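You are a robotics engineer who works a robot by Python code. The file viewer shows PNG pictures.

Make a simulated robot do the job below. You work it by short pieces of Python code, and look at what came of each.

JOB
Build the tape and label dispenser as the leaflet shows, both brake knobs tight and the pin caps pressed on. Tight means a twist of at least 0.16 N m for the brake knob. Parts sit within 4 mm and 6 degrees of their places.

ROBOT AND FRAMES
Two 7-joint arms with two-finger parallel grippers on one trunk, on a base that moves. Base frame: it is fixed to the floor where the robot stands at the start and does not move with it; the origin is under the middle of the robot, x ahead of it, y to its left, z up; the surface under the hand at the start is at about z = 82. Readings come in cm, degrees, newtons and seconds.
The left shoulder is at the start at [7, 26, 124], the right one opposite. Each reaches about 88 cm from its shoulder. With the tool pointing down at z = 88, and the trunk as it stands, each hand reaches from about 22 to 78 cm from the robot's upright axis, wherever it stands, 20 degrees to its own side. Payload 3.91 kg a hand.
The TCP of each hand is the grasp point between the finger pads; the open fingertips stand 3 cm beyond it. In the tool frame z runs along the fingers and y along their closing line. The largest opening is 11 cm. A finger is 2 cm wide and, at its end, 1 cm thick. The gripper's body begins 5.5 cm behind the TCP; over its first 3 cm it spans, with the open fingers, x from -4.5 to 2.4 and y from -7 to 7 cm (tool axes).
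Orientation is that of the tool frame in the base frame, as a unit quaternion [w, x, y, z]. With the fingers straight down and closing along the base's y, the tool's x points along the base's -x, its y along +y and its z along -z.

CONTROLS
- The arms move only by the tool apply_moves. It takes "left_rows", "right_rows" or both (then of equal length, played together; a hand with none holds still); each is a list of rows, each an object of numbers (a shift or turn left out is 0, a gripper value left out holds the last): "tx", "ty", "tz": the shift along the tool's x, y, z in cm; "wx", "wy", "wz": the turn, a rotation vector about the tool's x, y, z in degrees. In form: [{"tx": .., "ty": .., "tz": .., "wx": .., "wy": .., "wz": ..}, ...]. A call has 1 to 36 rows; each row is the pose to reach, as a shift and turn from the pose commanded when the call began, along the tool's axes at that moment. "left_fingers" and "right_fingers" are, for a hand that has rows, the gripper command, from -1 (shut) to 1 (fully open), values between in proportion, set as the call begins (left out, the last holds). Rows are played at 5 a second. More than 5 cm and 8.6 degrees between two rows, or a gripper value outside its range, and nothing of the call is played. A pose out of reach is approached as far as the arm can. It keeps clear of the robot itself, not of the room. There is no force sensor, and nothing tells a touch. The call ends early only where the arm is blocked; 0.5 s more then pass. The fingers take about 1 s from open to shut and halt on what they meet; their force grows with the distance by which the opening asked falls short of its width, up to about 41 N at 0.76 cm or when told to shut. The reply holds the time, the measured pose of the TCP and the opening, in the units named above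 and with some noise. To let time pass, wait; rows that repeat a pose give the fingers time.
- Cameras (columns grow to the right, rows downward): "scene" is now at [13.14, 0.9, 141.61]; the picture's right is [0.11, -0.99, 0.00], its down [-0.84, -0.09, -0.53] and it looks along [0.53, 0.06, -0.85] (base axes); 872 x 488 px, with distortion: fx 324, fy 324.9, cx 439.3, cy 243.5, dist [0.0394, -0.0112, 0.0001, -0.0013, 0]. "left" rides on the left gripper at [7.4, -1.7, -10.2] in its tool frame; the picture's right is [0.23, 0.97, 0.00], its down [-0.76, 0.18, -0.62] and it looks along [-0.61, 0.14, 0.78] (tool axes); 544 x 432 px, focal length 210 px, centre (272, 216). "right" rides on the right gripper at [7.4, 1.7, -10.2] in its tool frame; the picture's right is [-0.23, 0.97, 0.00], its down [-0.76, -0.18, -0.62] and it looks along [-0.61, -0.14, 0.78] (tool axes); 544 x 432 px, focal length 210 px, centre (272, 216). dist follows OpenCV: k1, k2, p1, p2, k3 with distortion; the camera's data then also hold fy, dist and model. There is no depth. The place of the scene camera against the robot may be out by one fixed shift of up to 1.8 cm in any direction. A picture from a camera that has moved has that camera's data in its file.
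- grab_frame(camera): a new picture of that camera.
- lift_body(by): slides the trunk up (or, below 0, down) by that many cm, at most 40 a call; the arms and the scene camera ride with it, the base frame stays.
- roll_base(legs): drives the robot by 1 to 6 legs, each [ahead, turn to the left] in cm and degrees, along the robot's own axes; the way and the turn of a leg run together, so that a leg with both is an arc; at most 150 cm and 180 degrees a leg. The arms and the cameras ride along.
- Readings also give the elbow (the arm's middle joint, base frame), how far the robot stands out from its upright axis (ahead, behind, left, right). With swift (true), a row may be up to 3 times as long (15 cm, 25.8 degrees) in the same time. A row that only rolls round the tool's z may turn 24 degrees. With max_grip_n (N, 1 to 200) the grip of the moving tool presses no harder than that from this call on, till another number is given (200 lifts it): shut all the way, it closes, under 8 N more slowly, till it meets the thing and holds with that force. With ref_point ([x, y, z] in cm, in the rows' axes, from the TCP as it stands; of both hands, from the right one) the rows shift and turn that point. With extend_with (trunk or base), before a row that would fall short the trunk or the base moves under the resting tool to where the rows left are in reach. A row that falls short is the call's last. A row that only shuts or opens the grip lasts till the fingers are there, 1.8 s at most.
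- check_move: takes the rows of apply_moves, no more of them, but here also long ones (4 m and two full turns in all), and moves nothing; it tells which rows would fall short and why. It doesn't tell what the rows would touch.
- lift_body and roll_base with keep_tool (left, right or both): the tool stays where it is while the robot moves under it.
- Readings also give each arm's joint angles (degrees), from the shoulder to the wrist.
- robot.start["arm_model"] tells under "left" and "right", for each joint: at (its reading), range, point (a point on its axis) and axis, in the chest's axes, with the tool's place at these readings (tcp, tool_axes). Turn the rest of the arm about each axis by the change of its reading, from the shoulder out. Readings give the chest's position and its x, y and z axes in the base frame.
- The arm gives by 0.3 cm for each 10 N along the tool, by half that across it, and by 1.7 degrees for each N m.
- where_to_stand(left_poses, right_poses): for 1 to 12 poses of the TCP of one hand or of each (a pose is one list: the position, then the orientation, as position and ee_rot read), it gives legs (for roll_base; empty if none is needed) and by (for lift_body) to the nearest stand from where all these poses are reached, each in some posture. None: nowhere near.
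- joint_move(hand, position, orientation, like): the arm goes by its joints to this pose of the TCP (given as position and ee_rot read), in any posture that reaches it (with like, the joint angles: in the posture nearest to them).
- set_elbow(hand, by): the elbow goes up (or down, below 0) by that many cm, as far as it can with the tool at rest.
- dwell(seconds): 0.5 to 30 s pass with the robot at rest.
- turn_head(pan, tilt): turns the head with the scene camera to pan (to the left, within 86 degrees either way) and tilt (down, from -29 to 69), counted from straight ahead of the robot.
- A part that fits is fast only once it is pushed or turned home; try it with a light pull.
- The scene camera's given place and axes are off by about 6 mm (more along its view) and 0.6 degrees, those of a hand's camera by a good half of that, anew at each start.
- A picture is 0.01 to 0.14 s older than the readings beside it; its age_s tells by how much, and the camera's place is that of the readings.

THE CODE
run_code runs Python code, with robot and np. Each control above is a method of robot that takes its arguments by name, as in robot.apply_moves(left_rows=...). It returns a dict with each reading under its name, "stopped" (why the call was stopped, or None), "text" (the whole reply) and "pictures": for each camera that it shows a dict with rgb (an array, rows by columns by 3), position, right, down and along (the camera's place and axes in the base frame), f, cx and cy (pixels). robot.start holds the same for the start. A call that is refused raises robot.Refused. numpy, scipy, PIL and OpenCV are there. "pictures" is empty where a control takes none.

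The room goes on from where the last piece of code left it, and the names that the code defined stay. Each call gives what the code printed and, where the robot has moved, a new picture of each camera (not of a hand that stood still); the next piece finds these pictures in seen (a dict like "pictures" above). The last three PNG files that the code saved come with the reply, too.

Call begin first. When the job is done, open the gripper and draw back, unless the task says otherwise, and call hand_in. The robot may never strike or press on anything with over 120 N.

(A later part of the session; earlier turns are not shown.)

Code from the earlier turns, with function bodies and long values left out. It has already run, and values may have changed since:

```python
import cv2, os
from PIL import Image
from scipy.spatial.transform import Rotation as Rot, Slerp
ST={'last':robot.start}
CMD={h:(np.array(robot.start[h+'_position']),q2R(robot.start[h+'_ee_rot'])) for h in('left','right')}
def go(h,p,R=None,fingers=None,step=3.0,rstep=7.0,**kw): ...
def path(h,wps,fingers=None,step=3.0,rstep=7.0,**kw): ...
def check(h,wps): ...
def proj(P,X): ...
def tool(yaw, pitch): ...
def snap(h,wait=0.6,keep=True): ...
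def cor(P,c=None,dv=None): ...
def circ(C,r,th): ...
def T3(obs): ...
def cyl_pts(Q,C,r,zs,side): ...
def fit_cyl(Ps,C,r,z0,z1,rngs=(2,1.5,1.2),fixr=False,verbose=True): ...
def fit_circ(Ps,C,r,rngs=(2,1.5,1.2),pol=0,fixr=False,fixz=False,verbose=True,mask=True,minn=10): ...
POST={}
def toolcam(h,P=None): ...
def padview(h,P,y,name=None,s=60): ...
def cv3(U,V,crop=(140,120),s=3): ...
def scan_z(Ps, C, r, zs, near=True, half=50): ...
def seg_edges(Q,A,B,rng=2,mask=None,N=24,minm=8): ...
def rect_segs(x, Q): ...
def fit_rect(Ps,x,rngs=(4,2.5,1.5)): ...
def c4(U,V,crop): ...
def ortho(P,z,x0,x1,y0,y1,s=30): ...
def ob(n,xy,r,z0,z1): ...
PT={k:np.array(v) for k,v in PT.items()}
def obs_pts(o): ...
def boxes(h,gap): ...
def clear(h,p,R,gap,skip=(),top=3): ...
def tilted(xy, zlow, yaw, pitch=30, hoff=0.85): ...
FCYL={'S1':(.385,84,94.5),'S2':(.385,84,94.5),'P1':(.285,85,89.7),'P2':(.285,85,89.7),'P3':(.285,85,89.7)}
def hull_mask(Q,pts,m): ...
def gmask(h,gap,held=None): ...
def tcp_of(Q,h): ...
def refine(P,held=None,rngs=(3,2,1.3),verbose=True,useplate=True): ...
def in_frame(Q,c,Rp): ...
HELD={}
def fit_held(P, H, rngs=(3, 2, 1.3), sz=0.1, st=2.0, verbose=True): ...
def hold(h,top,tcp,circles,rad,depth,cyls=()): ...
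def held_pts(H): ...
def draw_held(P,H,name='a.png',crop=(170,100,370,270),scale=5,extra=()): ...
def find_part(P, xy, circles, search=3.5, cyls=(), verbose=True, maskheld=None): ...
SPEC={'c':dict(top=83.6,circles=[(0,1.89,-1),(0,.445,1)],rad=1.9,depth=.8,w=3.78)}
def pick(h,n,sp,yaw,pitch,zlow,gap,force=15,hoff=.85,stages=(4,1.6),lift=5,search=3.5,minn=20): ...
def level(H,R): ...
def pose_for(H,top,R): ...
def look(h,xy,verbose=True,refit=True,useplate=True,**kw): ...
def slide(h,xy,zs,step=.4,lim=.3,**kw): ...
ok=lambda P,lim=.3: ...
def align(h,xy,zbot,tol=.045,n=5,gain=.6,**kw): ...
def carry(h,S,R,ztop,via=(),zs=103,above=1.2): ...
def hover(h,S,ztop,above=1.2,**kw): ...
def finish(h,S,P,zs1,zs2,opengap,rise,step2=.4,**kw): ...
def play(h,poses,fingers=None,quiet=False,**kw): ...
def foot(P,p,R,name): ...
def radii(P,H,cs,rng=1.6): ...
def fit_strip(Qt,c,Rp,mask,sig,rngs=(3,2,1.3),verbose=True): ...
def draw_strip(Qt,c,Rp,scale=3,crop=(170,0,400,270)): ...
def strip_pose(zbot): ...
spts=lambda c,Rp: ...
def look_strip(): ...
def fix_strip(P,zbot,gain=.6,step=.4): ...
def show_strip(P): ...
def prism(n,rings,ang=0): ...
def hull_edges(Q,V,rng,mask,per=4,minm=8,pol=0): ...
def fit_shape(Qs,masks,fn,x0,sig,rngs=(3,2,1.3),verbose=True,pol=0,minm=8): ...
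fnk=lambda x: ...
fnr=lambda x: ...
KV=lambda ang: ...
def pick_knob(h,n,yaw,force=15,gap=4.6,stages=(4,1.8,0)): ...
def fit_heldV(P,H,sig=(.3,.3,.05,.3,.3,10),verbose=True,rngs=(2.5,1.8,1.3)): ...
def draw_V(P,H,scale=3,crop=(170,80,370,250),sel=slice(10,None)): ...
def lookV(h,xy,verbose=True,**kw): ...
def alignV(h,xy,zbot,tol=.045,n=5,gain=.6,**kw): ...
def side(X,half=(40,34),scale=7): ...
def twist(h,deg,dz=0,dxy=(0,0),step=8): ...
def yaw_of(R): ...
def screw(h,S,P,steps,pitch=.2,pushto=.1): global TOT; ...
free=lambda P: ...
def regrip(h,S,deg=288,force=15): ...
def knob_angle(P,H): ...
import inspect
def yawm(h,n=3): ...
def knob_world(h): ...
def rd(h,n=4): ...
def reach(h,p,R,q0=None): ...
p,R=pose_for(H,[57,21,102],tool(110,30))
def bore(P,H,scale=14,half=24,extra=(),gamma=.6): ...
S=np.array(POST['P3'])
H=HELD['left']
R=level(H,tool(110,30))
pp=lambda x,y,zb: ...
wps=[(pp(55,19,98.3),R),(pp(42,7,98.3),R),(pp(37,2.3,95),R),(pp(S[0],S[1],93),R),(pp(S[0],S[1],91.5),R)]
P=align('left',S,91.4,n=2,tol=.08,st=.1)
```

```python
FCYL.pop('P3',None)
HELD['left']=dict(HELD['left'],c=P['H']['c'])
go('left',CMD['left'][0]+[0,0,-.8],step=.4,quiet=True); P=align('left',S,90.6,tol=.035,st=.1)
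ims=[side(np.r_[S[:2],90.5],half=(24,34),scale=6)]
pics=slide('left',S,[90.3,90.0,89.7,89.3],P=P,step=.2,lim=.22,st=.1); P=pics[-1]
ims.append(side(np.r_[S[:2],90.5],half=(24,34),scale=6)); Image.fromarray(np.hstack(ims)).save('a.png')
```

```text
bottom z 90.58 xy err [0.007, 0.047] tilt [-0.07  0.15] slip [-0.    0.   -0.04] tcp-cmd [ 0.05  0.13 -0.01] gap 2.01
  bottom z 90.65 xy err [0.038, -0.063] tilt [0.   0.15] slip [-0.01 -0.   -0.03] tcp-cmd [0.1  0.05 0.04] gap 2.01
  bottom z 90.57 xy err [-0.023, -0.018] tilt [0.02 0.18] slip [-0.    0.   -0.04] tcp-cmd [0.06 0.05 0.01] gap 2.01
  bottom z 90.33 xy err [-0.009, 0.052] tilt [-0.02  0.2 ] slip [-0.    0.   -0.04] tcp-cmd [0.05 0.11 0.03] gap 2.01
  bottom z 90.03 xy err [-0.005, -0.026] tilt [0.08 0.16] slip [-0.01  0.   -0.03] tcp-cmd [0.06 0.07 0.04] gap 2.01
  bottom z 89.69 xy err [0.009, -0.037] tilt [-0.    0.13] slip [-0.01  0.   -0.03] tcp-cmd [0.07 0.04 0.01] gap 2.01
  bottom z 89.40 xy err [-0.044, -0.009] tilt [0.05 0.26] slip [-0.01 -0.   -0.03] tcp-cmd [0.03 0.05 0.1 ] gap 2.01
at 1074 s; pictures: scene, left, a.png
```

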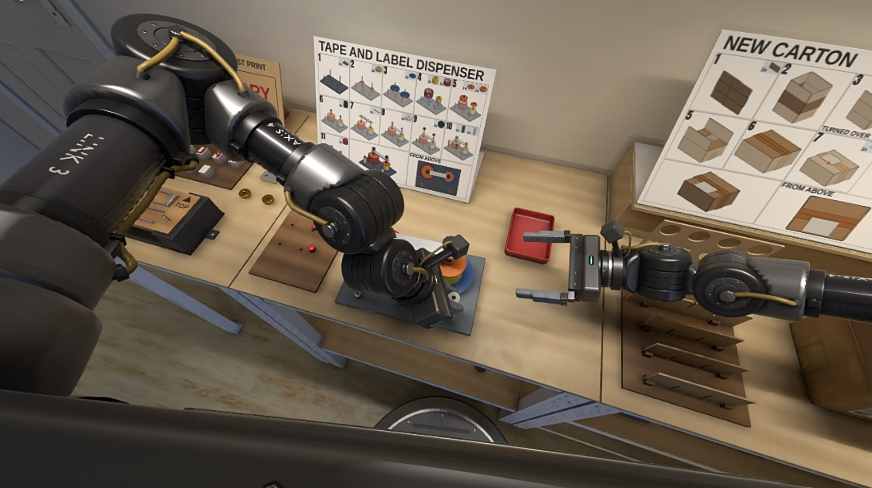

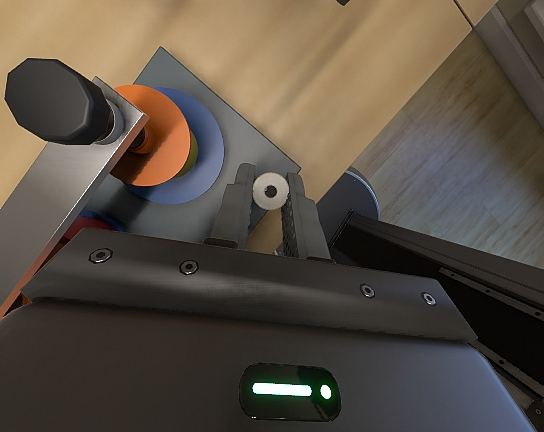

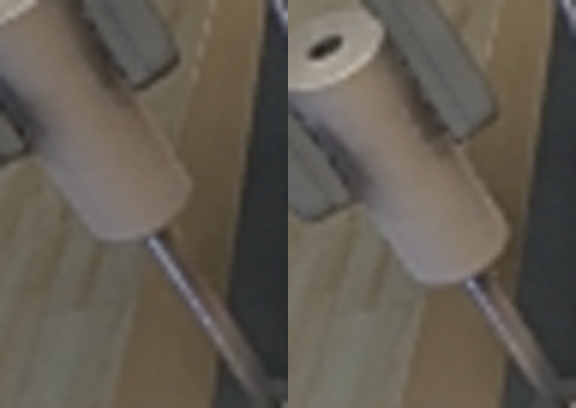

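```python
H=HELD['left']; pf=np.r_[S[:2],89.4]-CMD['left'][1]@H['c']; print(clear('left',pf,CMD['left'][1],3.6,skip=['P3','P3c']))
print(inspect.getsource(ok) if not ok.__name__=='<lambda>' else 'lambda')
done,P=finish('left',S,P,[88.8],[88.0,87.0,86.0,85.2,84.75],3.6,6,st=.1,lim=.25); print(done)
Image.fromarray(side(np.r_[S[:2],87.5],half=(34,40),scale=7)).save('b.png')
```

```text
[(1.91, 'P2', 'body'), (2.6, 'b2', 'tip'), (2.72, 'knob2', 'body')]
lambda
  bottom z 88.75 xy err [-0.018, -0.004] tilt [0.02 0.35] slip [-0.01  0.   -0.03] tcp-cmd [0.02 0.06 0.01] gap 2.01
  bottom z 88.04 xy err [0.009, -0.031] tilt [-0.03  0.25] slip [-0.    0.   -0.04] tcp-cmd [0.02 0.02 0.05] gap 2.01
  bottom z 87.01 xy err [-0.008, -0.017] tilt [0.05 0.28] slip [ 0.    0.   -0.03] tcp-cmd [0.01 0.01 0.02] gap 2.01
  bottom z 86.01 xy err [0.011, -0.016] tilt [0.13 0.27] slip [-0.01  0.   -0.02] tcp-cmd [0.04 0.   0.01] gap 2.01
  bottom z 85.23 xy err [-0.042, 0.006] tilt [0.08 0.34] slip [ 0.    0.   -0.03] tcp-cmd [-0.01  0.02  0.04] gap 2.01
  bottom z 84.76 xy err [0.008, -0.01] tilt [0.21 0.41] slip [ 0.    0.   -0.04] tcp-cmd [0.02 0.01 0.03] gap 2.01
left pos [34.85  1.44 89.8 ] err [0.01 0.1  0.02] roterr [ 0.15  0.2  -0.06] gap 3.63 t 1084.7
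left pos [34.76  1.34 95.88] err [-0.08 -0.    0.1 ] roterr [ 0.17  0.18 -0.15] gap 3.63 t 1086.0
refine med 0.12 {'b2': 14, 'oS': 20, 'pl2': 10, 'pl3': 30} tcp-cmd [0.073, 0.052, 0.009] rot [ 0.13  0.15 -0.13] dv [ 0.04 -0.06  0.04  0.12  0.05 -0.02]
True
at 1087 s; pictures: scene, left, a.png, b.png
```

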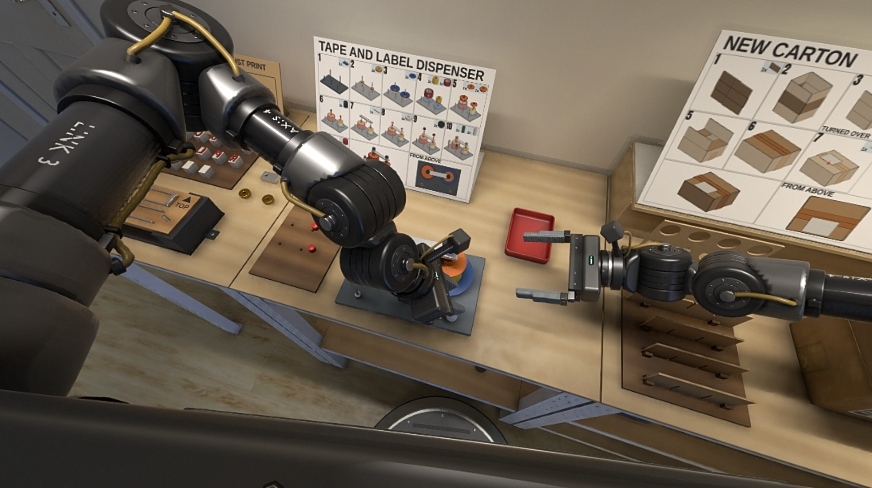

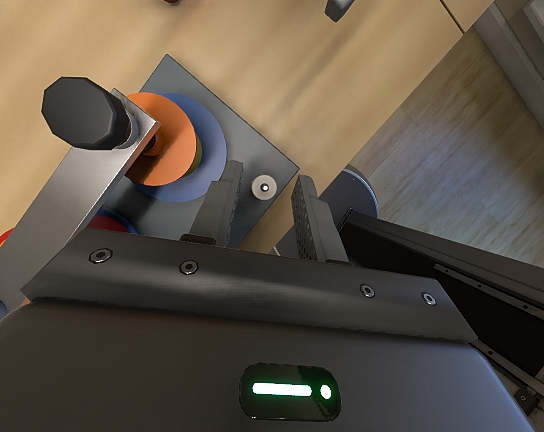

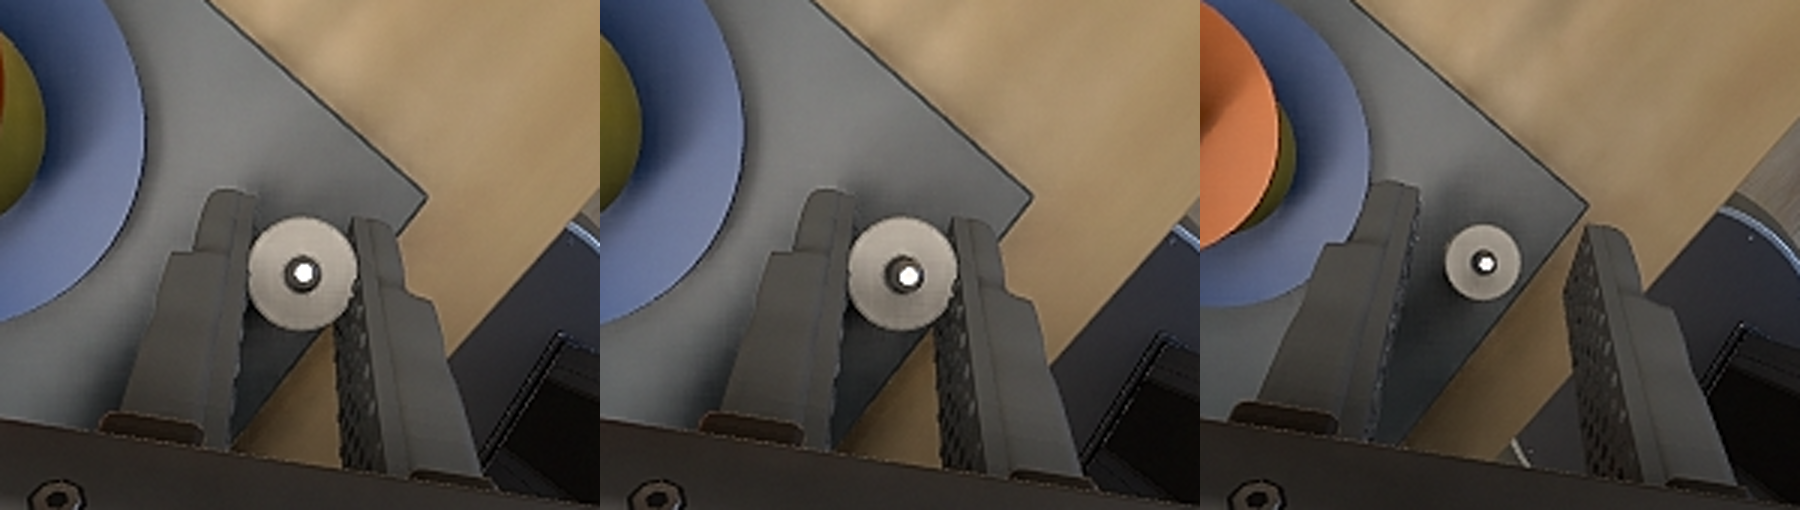

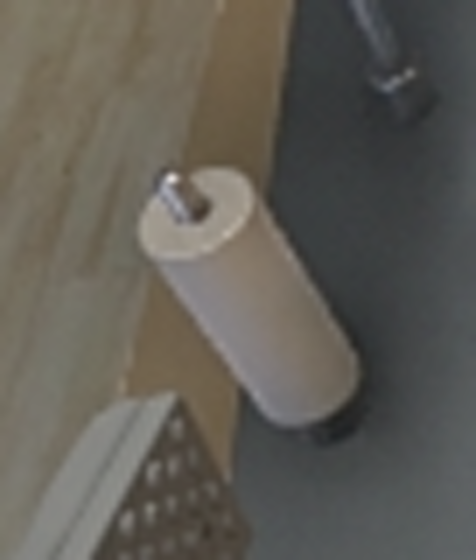

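```python
ob('rol3',POST['P3'][:2],1.1,84.6,89.4)
R=tool(110,30); p,Rg=tilted(PT['g'],84.6,105)
wps=[(np.array([36.5,3.5,99.5]),R),(np.array([42,8,103]),R),(np.array([55,22,103]),R),(np.r_[p[:2],100],Rg),(p+[0,0,7],Rg)]
check('left',wps); print([clear('left',w[0],w[1],4,top=1) for w in wps])
path('left',wps,step=3)
SPEC['g']=dict(SPEC['wr'],circles=[(0,1.1,0),(0,.345,1)])
P=pick('left','g',SPEC['g'],105,30,84.6,4.0,force=15,stages=(5,3.4,1.6),lift=6)
```

```text
every row is in reach
[[(3.02, 'knob2', 'tip')], [(5.03, 'knob2', 'tip')], [(6.14, 'knob1', 'tip')], [(9.35, 'g', 'tip')], [(4.1, 'g', 'tip')]]
left pos [63.64 34.08 94.85] err [-0.13  0.1   0.15] roterr [-0.24 -0.1  -0.18] gap 3.63 t 1091.2
part at [63.984, 33.144] n 72 med 0.23
 h 5 off [ 0.01  0.11 -0.05] moved [-0.01 -0.01]
part at [64.012, 33.177] n 72 med 0.27
 h 3.4 off [0.11 0.07 0.08] moved [0.03 0.03]
part at [63.987, 33.142] n 71 med 0.25
 h 1.6 off [-0.01  0.11  0.  ] moved [-0.03 -0.04]
part at [63.979, 33.127] n 68 med 0.25
 h 0 off [-0.01  0.01  0.  ] moved [-0.01 -0.02]
left pos [63.68 33.96 87.78] err [-0.09  0.1   0.08] roterr [-0.33 -0.03 -0.2 ] gap 2.0 t 1099.6
gap 2.0
gap 2.0
held: med 0.40 [20, 22] shift [-0.042, 0.019, -0.055] tilt [-0.24 -0.11] c [0.567, 0.036, 0.504]
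at 1103 s; pictures: scene, left, a.png
```

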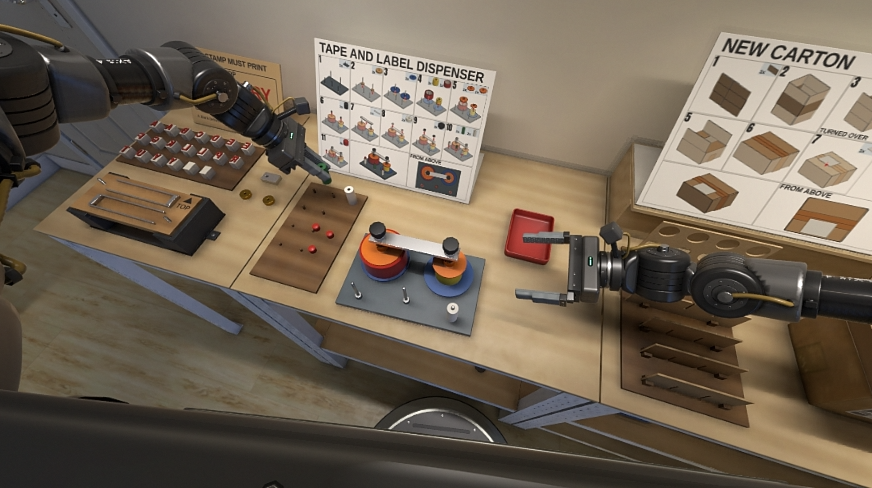

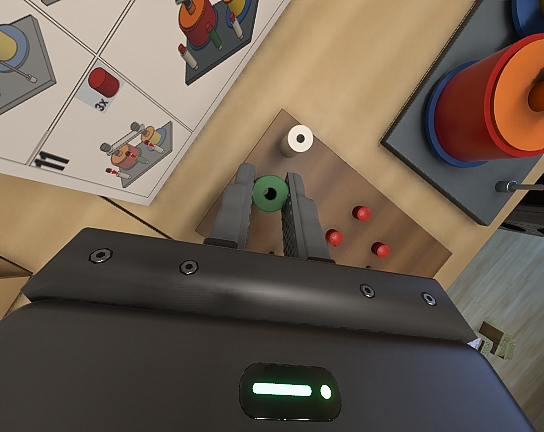

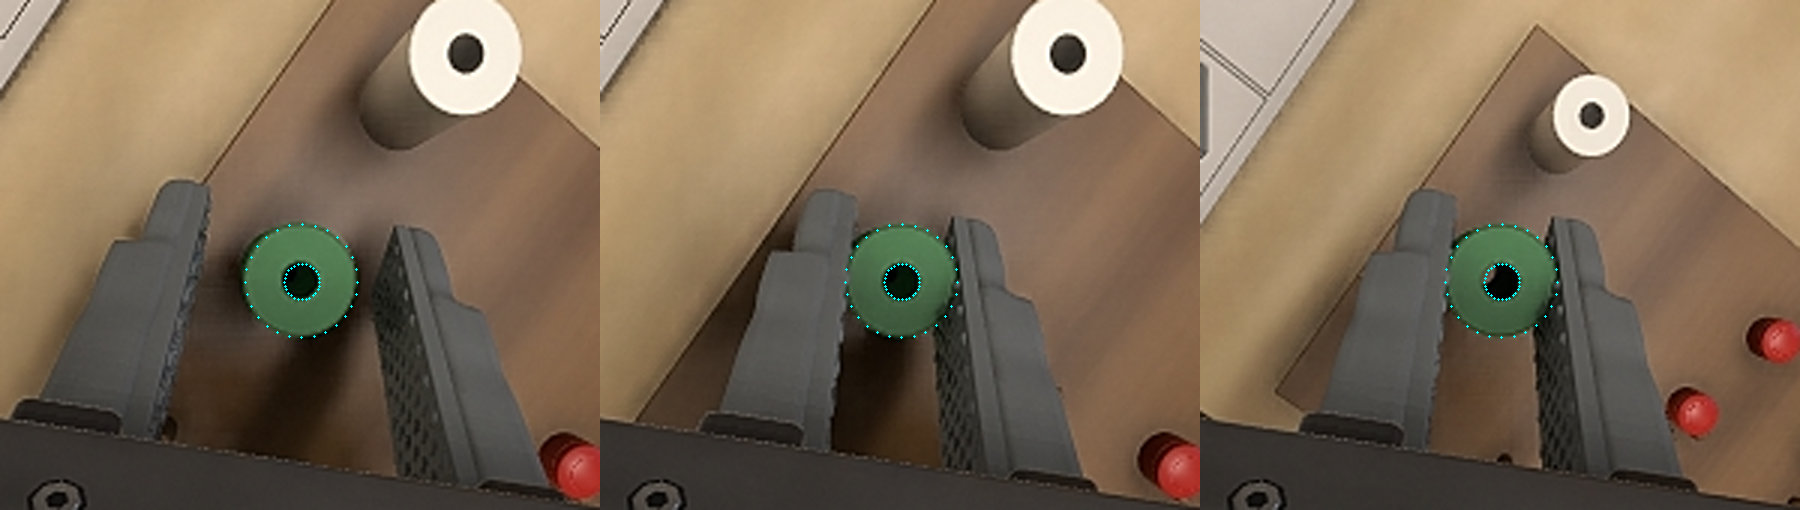

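```python
H=HELD['left']; print('axis in tool',H['R'][:,2].round(4).tolist())
p,R=pose_for(H,[57,21,102.5],tool(110,30))
path('left',[(np.r_[CMD['left'][0][:2],p[2]],None),(p,R)],step=2.5)
P=snap('left',keep=False)
H=fit_held(P,dict(H,circles=[(0,.36,1)]),sz=.01,st=.05); HELD['left']=H
Image.fromarray(bore(P,H)).save('a.png')
```

```text
axis in tool [0.4993, -0.0009, -0.8664]
left pos [ 56.68  21.77 102.78] err [-0.1   0.06  0.13] roterr [ 0.09 -0.08 -0.07] gap 2.0 t 1105.5
held: med 0.09 [21] shift [0.026, 0.004, 0.0] tilt [0. 0.] c [0.569, 0.01, 0.506]
at 1106 s; pictures: scene, left, a.png
```

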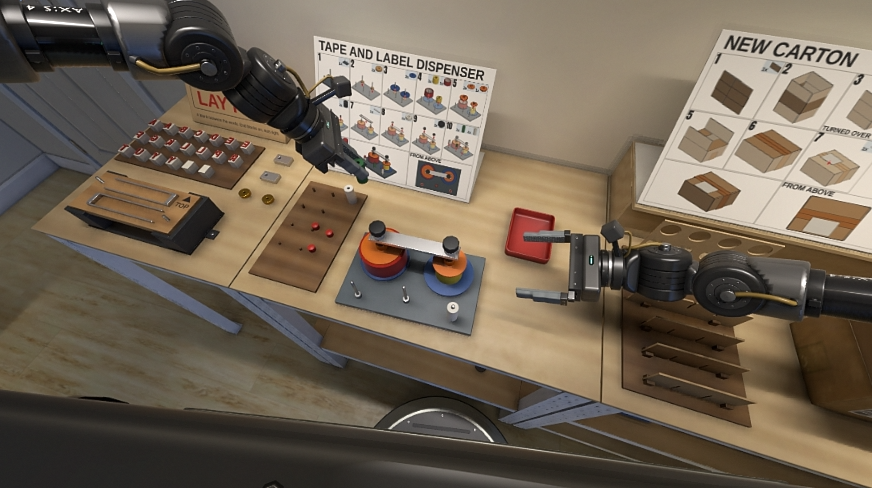

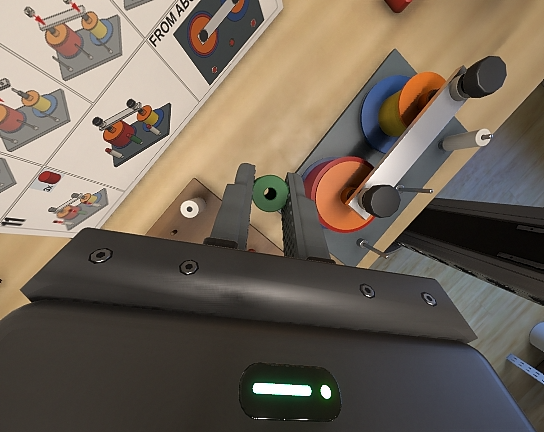

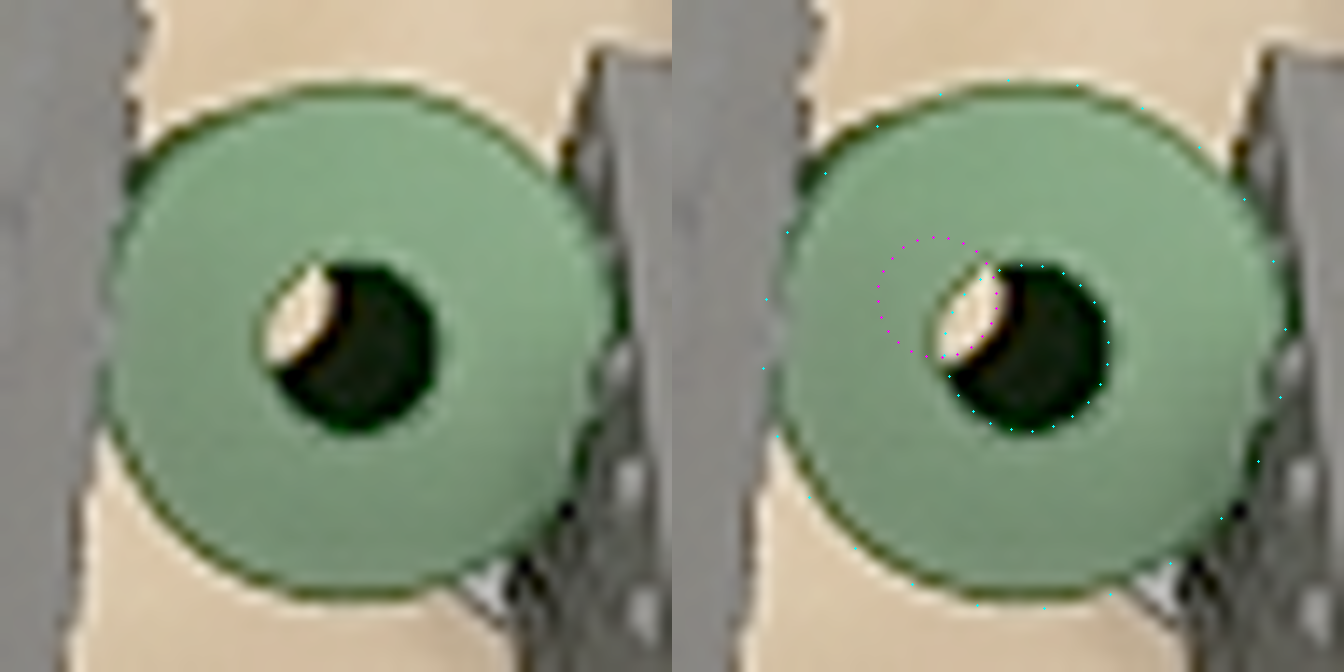

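```python
S=np.array(POST['P2'])
H=HELD['left']; R=level(H,tool(117,30)); pp=lambda x,y,zb: np.array([x,y,zb+4.8])-R@H['c']
wps=[(pp(55,17,98.3),R),(pp(46,9.5,98),R),(pp(41,9,95.5),R),(pp(S[0],S[1],93),R),(pp(S[0],S[1],91.5),R)]
check('left',wps); print([clear('left',w[0],w[1],2.1,top=1) for w in wps]); print(clear('left',pp(S[0],S[1],84.6),R,3.6,skip=['P2','P2c']))
cs=min(clear('left',wps[i][0]*(1-t)+wps[i+1][0]*t,R,2.1,top=1)[0] for i in range(4) for t in np.linspace(0,1,6)); print(cs); assert cs[0]>1.2
path('left',wps,step=2); print(ST['last']['left_joint angles'])
FCYL.pop('P2',None)
P=align('left',S,91.4,n=2,tol=.08,st=.05,sz=.02)
ims=[side(np.r_[S[:2],90.8],half=(24,34),scale=7)]
go('left',CMD['left'][0]+[0,0,-.8],step=.4,quiet=True); P=align('left',S,90.6,tol=.035,st=.05,sz=.02)
ims.append(side(np.r_[S[:2],90.8],half=(24,34),scale=7)); Image.fromarray(np.hstack(ims)).save('a.png')
```

```text
every row is in reach
[[(5.77, 'knob1', 'tip')], [(5.19, 'knob1', 'tip')], [(3.8, 'strip7', 'tip')], [(4.28, 'strip6', 'tip')], [(3.14, 'P2', 'tip')]]
[(2.03, 'knob1', 'body'), (2.2, 'P1', 'body'), (2.27, 'strip11', 'body')]
(3.14, 'P2', 'tip')
left pos [37.47 10.98 96.51] err [-0.07  0.1   0.06] roterr [-0.07  0.1  -0.19] gap 2.0 t 1109.7
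[87.2, 33.4, -116.2, 136.6, -42.0, -36.7, -67.8]
  bottom z 91.52 xy err [0.024, 0.102] tilt [-0.05  0.05] slip [ 0.01 -0.    0.  ] tcp-cmd [0.02 0.11 0.02] gap 2.0
  bottom z 91.41 xy err [0.049, -0.037] tilt [-0.05 -0.01] slip [0.01 0.   0.  ] tcp-cmd [ 0.05  0.02 -0.02] gap 2.0
  bottom z 90.63 xy err [0.085, 0.045] tilt [-0.07  0.01] slip [0. 0. 0.] tcp-cmd [0.09 0.1  0.  ] gap 2.0
  bottom z 90.59 xy err [-0.001, 0.011] tilt [ 0. -0.] slip [0. 0. 0.] tcp-cmd [ 0.07  0.1  -0.02] gap 2.0
at 1114 s; pictures: scene, left, a.png
```

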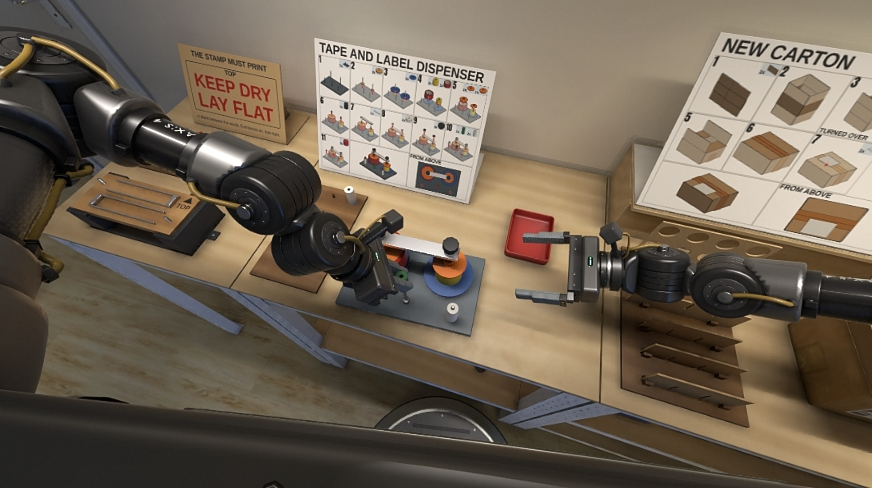

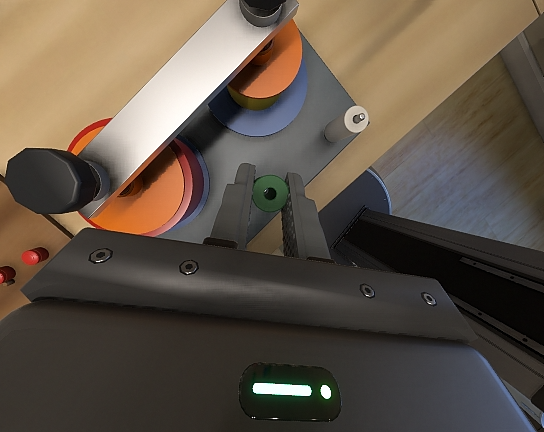

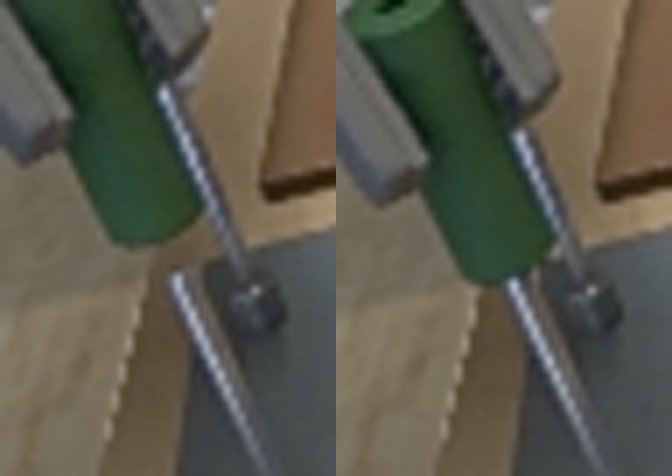

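```python
pics=slide('left',S,[90.3,90.0,89.7,89.3,88.7],P=P,step=.2,lim=.22,st=.05,sz=.02); P=pics[-1]
if ok(P) and P['bot'][2]<89: pics=slide('left',S,[88,87,86],P=P,step=.4,lim=.25,st=.05,sz=.02); P=pics[-1]
Image.fromarray(side(np.r_[S[:2],90.8],half=(50,44),scale=6)).save('a.png')
```

```text
bottom z 90.37 xy err [0.022, 0.014] tilt [-0.02  0.05] slip [ 0. -0.  0.] tcp-cmd [0.09 0.11 0.06] gap 2.0
  bottom z 89.99 xy err [-0.059, -0.011] tilt [0.02 0.01] slip [0. 0. 0.] tcp-cmd [0.02 0.09 0.02] gap 2.0
  bottom z 89.78 xy err [-0.021, -0.006] tilt [-0.11 -0.  ] slip [0. 0. 0.] tcp-cmd [0.01 0.09 0.09] gap 2.0
  bottom z 89.25 xy err [0.023, -0.018] tilt [0.02 0.03] slip [0. 0. 0.] tcp-cmd [ 0.05  0.07 -0.01] gap 2.0
  bottom z 88.74 xy err [0.024, 0.034] tilt [-0.04 -0.03] slip [0.01 0.   0.  ] tcp-cmd [0.05 0.11 0.04] gap 2.0
  bottom z 88.00 xy err [0.029, 0.012] tilt [-0.06 -0.01] slip [ 0.01 -0.    0.  ] tcp-cmd [0.07 0.12 0.02] gap 2.0
  bottom z 87.07 xy err [-0.065, -0.025] tilt [-0.06  0.01] slip [ 0.01 -0.    0.  ] tcp-cmd [0.   0.09 0.09] gap 2.0
  bottom z 86.02 xy err [0.002, 0.054] tilt [-0.05 -0.02] slip [-0.01 -0.    0.  ] tcp-cmd [0.04 0.15 0.06] gap 2.0
at 1125 s; pictures: scene, left, a.png
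```

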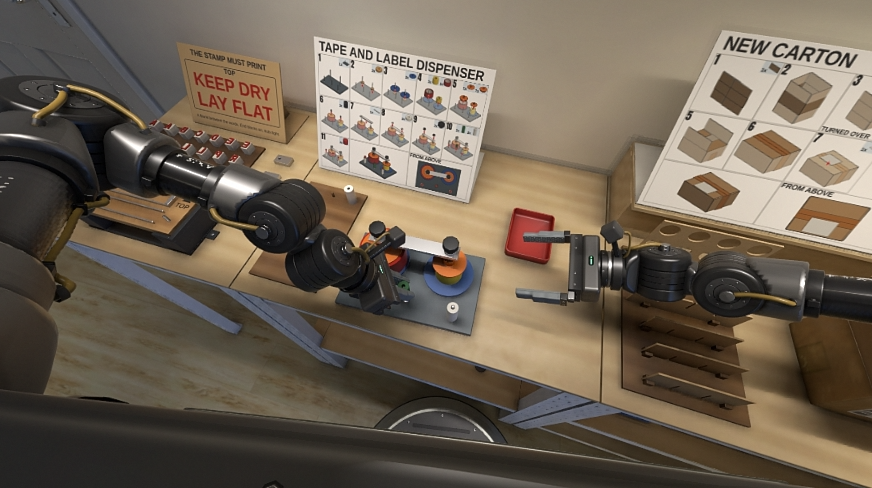

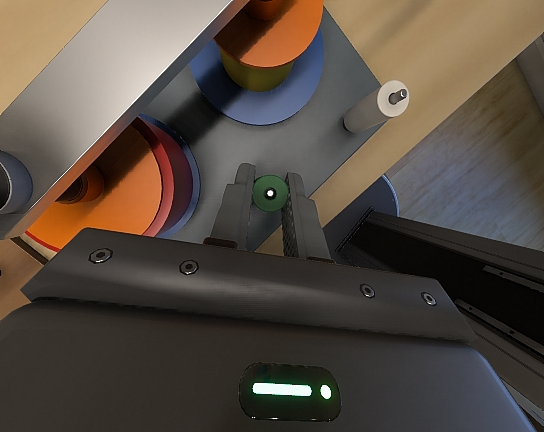

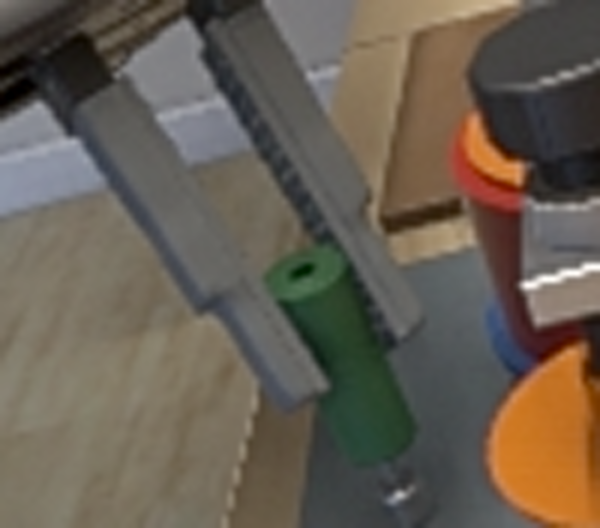

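```python
done,P=finish('left',S,P,[85.3,84.8],[],3.6,6,refit=False,lim=.25); print(done)
Image.fromarray(side(np.r_[S[:2],87.5],half=(40,44),scale=7)).save('b.png')
ob('rol2',POST['P2'][:2],1.1,84.6,89.4)
```

```text
bottom z 85.30 xy err [0.029, -0.003] tilt [0.06 0.13] slip [0. 0. 0.] tcp-cmd [0.07 0.14 0.03] gap 2.0
  bottom z 84.77 xy err [0.025, -0.007] tilt [0.06 0.04] slip [0. 0. 0.] tcp-cmd [ 0.08  0.13 -0.01] gap 2.0
left pos [37.51 10.89 89.91] err [0.03 0.14 0.17] roterr [ 0.06 -0.11 -0.12] gap 3.62 t 1129.3
left pos [37.58 10.74 95.83] err [ 0.1  -0.01  0.09] roterr [-0.01  0.05 -0.07] gap 3.62 t 1130.5
refine med 0.15 {'b2': 15, 'oS': 14, 'oL': 12, 'pl2': 13, 'pl3': 17} tcp-cmd [0.094, 0.127, -0.089] rot [-0.07  0.04 -0.19] dv [ 0.03  0.01 -0.02  0.02  0.04  0.08]
True
at 1131 s; pictures: scene, left, a.png, b.png
```

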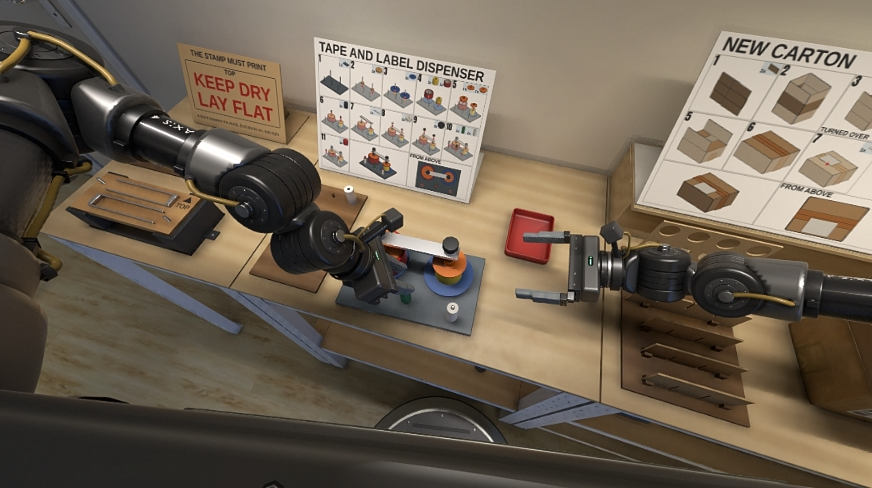

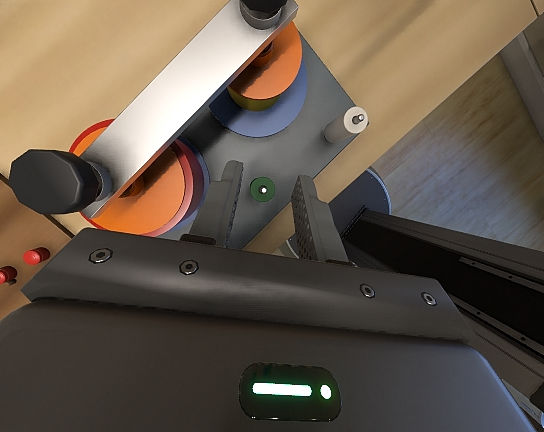

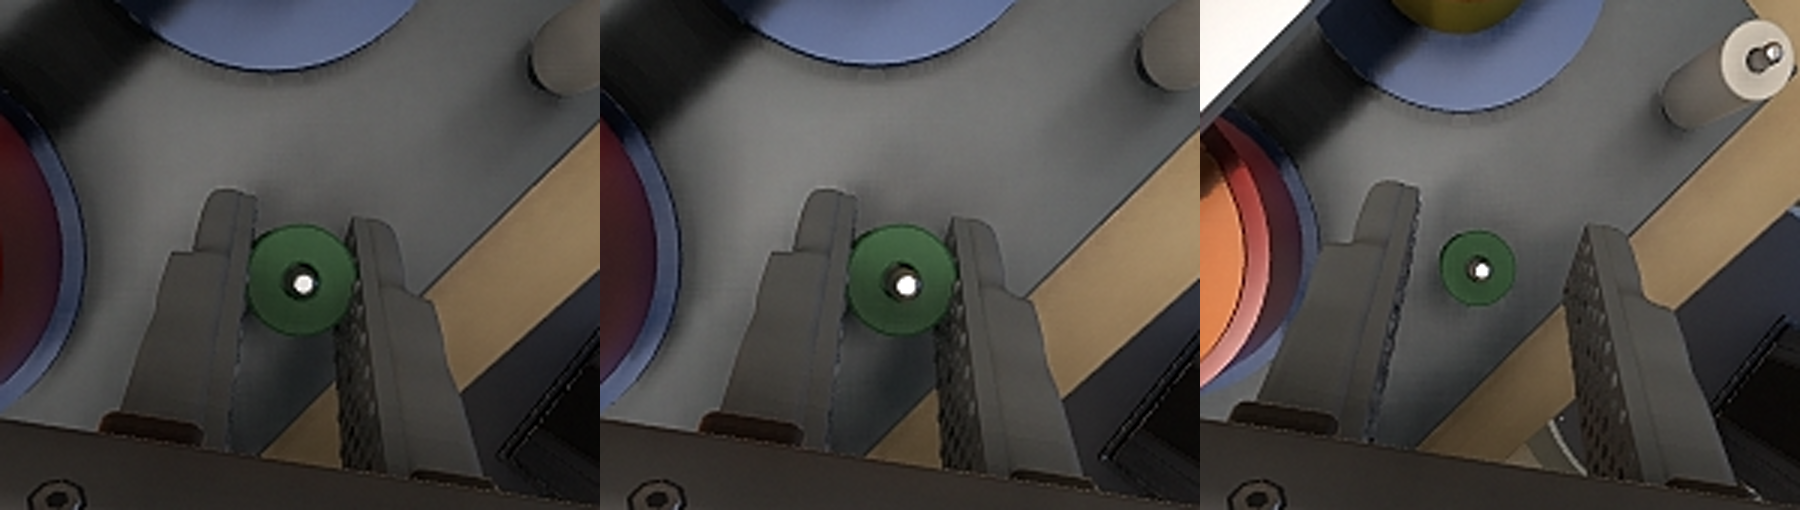

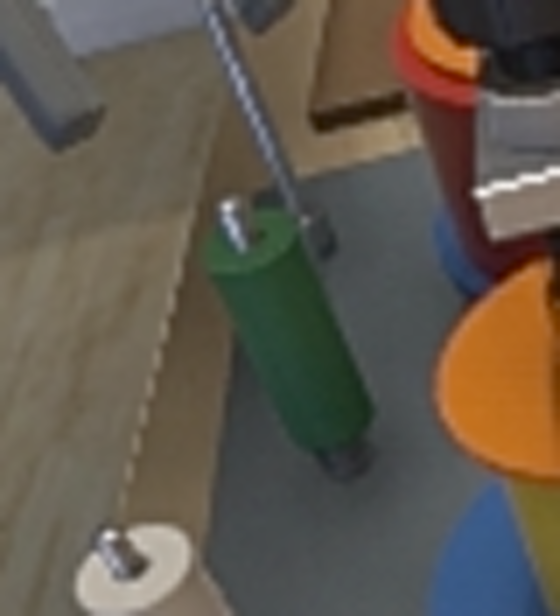

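```python
def safe(h,wps,gap,lim=1.2,skip=()):
    pts=[CMD[h]]+[(w[0],w[1]) for w in wps]; best=(99,)
    for a,b in zip(pts[:-1],pts[1:]):
        rv=Rot.from_matrix(b[1]@a[1].T).as_rotvec()
        for t in np.linspace(0,1,7)[1:]:
            c=clear(h,a[0]*(1-t)+b[0]*t,Rot.from_rotvec(rv*t).as_matrix()@a[1],gap,skip=skip,top=1)
            if c and c[0][0]<best[0]: best=c[0]
    print('least clearance',best); assert best[0]>lim
    assert 'every row' in check(h,wps)['text']
R=tool(110,30); p,Rg=tilted(PT['wr2'],84.6,105)
wps=[(np.array([38.5,10.5,99.5]),CMD['left'][1]),(np.array([44,11,103.5]),R),(np.array([56,20,103.5]),R),(np.r_[p[:2],100],Rg),(p+[0,0,7],Rg)]
safe('left',wps,3.7); path('left',wps,step=3)
P=pick('left','wr2',SPEC['wr'],105,30,84.6,4.0,force=15,stages=(5,3.4,1.6),lift=6)
```

```text
least clearance (3.0, 'strip7', 'tip')
every row is in reach
left pos [62.89 28.91 94.72] err [0.09 0.14 0.02] roterr [-0.21  0.13  0.36] gap 3.62 t 1134.9
part at [63.018, 27.984] n 72 med 0.15
 h 5 off [0.05 0.13 0.  ] moved [0.   0.04]
part at [63.04, 27.98] n 72 med 0.15
 h 3.4 off [ 0.02  0.08 -0.02] moved [ 0.02 -0.  ]
part at [62.88, 28.024] n 72 med 0.14
 h 1.6 off [-0.04  0.18  0.08] moved [-0.16  0.04]
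part at [63.023, 27.992] n 72 med 0.13
 h 0 off [0.05 0.14 0.04] moved [ 0.14 -0.03]
left pos [62.79 28.72 87.76] err [0.09 0.05 0.15] roterr [-0.19  0.15 -0.24] gap 2.04 t 1143.5
gap 2.04
gap 2.04
held: med 0.16 [22, 26] shift [-0.014, 0.01, -0.015] tilt [-0.16  0.1 ] c [0.694, 0.011, 0.488]
at 1147 s; pictures: scene, left, a.png
```

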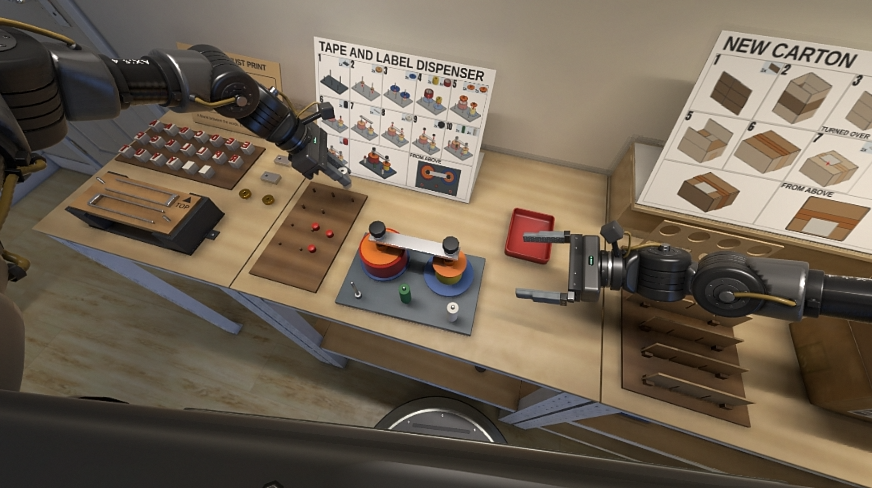

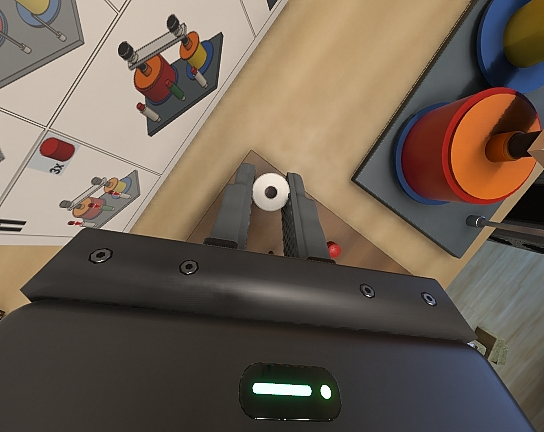

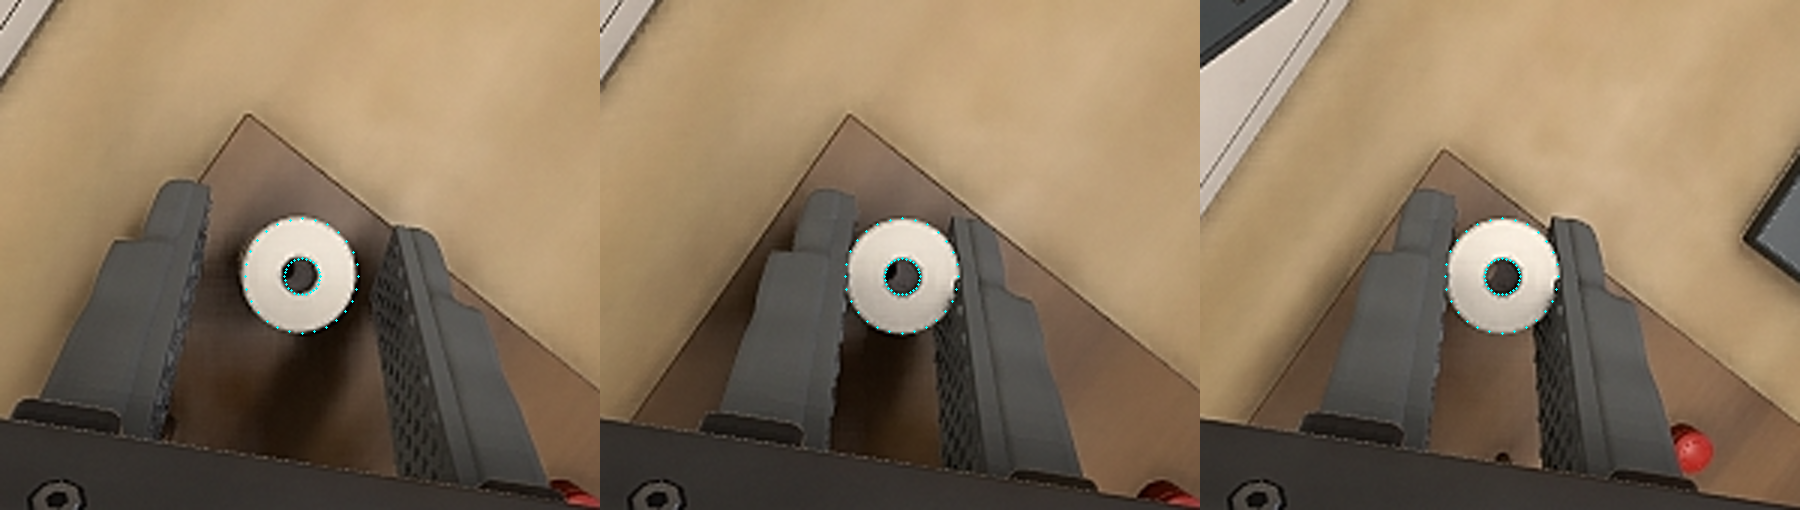

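```python
S=np.array(POST['P1'])
H=HELD['left']; print('axis in tool',H['R'][:,2].round(4).tolist()); R=level(H,tool(108,30)); pp=lambda x,y,zb: np.array([x,y,zb+4.8])-R@H['c']
path('left',[(pp(63,28,93),None),(pp(58,23,93),R)],step=2.5)
P=snap('left',keep=False); b=bore(P,H,scale=10)
wps=[(pp(54,28,93),R),(pp(42,28,93),R),(pp(S[0],S[1]+2,93),R),(pp(S[0],S[1],92.6),R),(pp(S[0],S[1],91.5),R)]
safe('left',wps,2.1); print(clear('left',pp(S[0],S[1],84.6),R,3.6,skip=['P1','P1c']))
path('left',wps,step=2); print(ST['last']['left_joint angles'])
FCYL.pop('P1',None)
P=align('left',S,91.4,n=2,tol=.08,st=.05,sz=.05)
ims=[b,side(np.r_[S[:2],90.8],half=(24,30),scale=8)]
go('left',CMD['left'][0]+[0,0,-.8],step=.4,quiet=True); P=align('left',S,90.6,tol=.035,st=.05,sz=.05)
ims.append(side(np.r_[S[:2],90.8],half=(24,30),scale=8)); Image.fromarray(np.hstack(ims)).save('a.png')
```

```text
axis in tool [0.5023, 0.0006, -0.8647]
left pos [57.7  23.87 97.98] err [-0.05  0.06  0.11] roterr [-0.02 -0.17 -0.35] gap 2.04 t 1148.1
least clearance (3.07, 'P1', 'tip')
every row is in reach
[(1.78, 'Rd', 'tip'), (2.89, 'oL', 'tip'), (3.11, 'b1', 'tip')]
left pos [37.57 21.22 96.32] err [-0.    0.12 -0.05] roterr [-0.04 -0.18  0.24] gap 2.03 t 1152.5
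[89.2, 55.8, -119.0, 135.1, -36.2, -19.8, -97.9]
  bottom z 91.42 xy err [0.056, 0.141] tilt [-0.11 -0.04] slip [-0.   -0.   -0.01] tcp-cmd [ 0.05  0.14 -0.07] gap 2.03
  bottom z 91.53 xy err [-0.002, 0.018] tilt [-0.12 -0.02] slip [-0.   -0.   -0.01] tcp-cmd [0.02 0.11 0.05] gap 2.03
  bottom z 90.68 xy err [0.016, 0.021] tilt [-0.15 -0.1 ] slip [-0.01 -0.01 -0.01] tcp-cmd [ 0.04  0.11 -0.  ] gap 2.03
at 1156 s; pictures: scene, left, a.png
```

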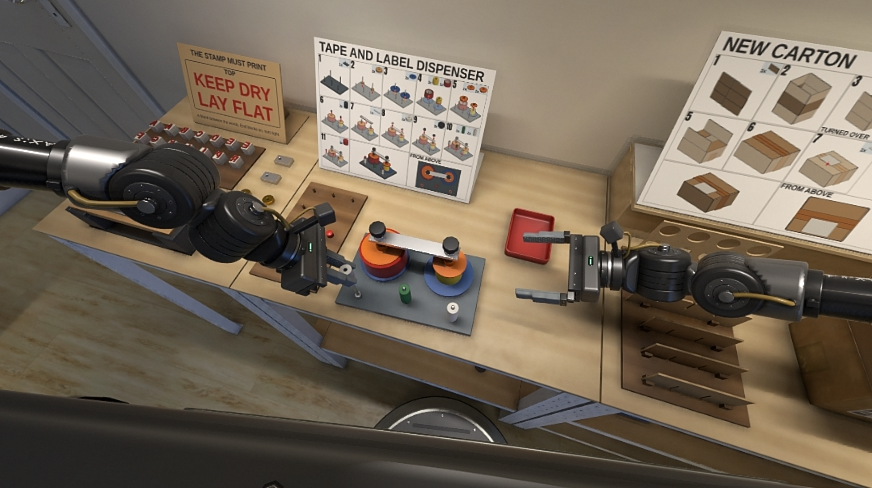

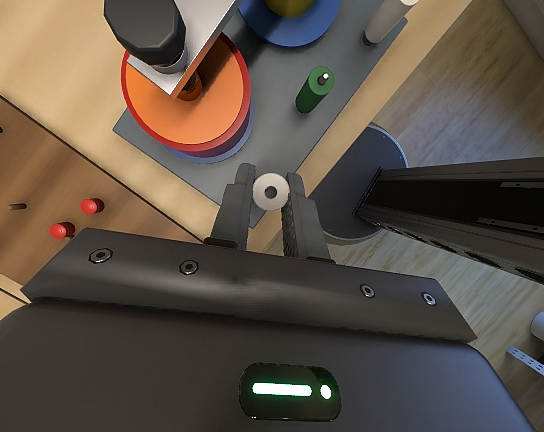

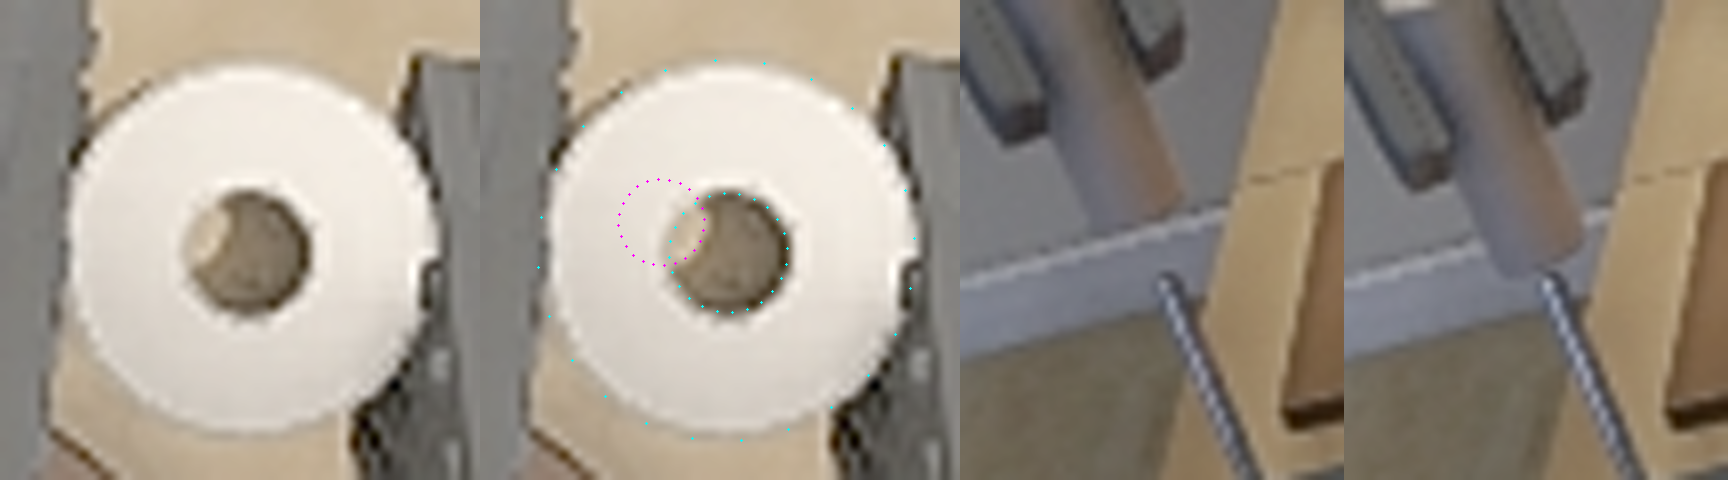

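```python
pics=slide('left',S,[90.3,90.0,89.7,89.3,88.7],P=P,step=.2,lim=.22,st=.05,sz=.05); P=pics[-1]
if ok(P) and P['bot'][2]<89:
    done,P=finish('left',S,P,[88.2],[87.2,86.2,85.3,84.8],3.6,6,refit=False,lim=.25); print(done)
    if done: ob('rol1',POST['P1'][:2],1.1,84.6,89.4)
Image.fromarray(side(np.r_[POST['P2'][:2],87.5],half=(50,70),scale=6)).save('b.png')
```

```text
bottom z 90.30 xy err [-0.0, 0.008] tilt [-0.13 -0.04] slip [-0.   -0.   -0.01] tcp-cmd [ 0.03  0.11 -0.  ] gap 2.03
  bottom z 90.02 xy err [0.016, 0.003] tilt [-0.12 -0.06] slip [-0.01 -0.01 -0.01] tcp-cmd [0.06 0.11 0.02] gap 2.03
  bottom z 89.74 xy err [-0.029, -0.026] tilt [-0.08  0.02] slip [-0.03 -0.01 -0.  ] tcp-cmd [0.04 0.1  0.04] gap 2.03
  bottom z 89.20 xy err [0.023, -0.008] tilt [-0.08 -0.01] slip [-0.02 -0.01 -0.01] tcp-cmd [ 0.07  0.09 -0.07] gap 2.03
  bottom z 88.70 xy err [-0.034, -0.012] tilt [-0.12 -0.04] slip [-0.02 -0.01 -0.01] tcp-cmd [ 0.02  0.08 -0.04] gap 2.03
  bottom z 88.17 xy err [-0.036, -0.001] tilt [-0.12 -0.07] slip [0. 0. 0.] tcp-cmd [-0.02  0.07 -0.06] gap 2.03
  bottom z 87.24 xy err [0.041, 0.004] tilt [-0.18 -0.06] slip [0. 0. 0.] tcp-cmd [0.03 0.07 0.01] gap 2.03
  bottom z 86.22 xy err [0.022, -0.031] tilt [-0.19 -0.04] slip [0. 0. 0.] tcp-cmd [0.04 0.04 0.02] gap 2.03
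  bottom z 85.30 xy err [0.018, -0.013] tilt [-0.11 -0.01] slip [0. 0. 0.] tcp-cmd [0.05 0.04 0.01] gap 2.03
  bottom z 84.80 xy err [0.032, 0.06] tilt [-0.14 -0.05] slip [0. 0. 0.] tcp-cmd [ 0.08  0.1  -0.  ] gap 2.03
left pos [37.55 21.19 89.67] err [0.04 0.14 0.  ] roterr [ 0.03 -0.1   0.22] gap 3.62 t 1171.2
left pos [37.4  21.13 95.71] err [-0.11  0.08  0.04] roterr [ 0.03 -0.1   0.22] gap 3.62 t 1172.5
refine med 0.10 {'b2': 12, 'oL': 23, 'pl1': 21, 'pl2': 30} tcp-cmd [0.021, 0.165, -0.069] rot [ 0.03 -0.15  0.11] dv [ 0.03 -0.05 -0.01  0.05 -0.04 -0.07]
True
at 1173 s; pictures: scene, left, a.png, b.png
```

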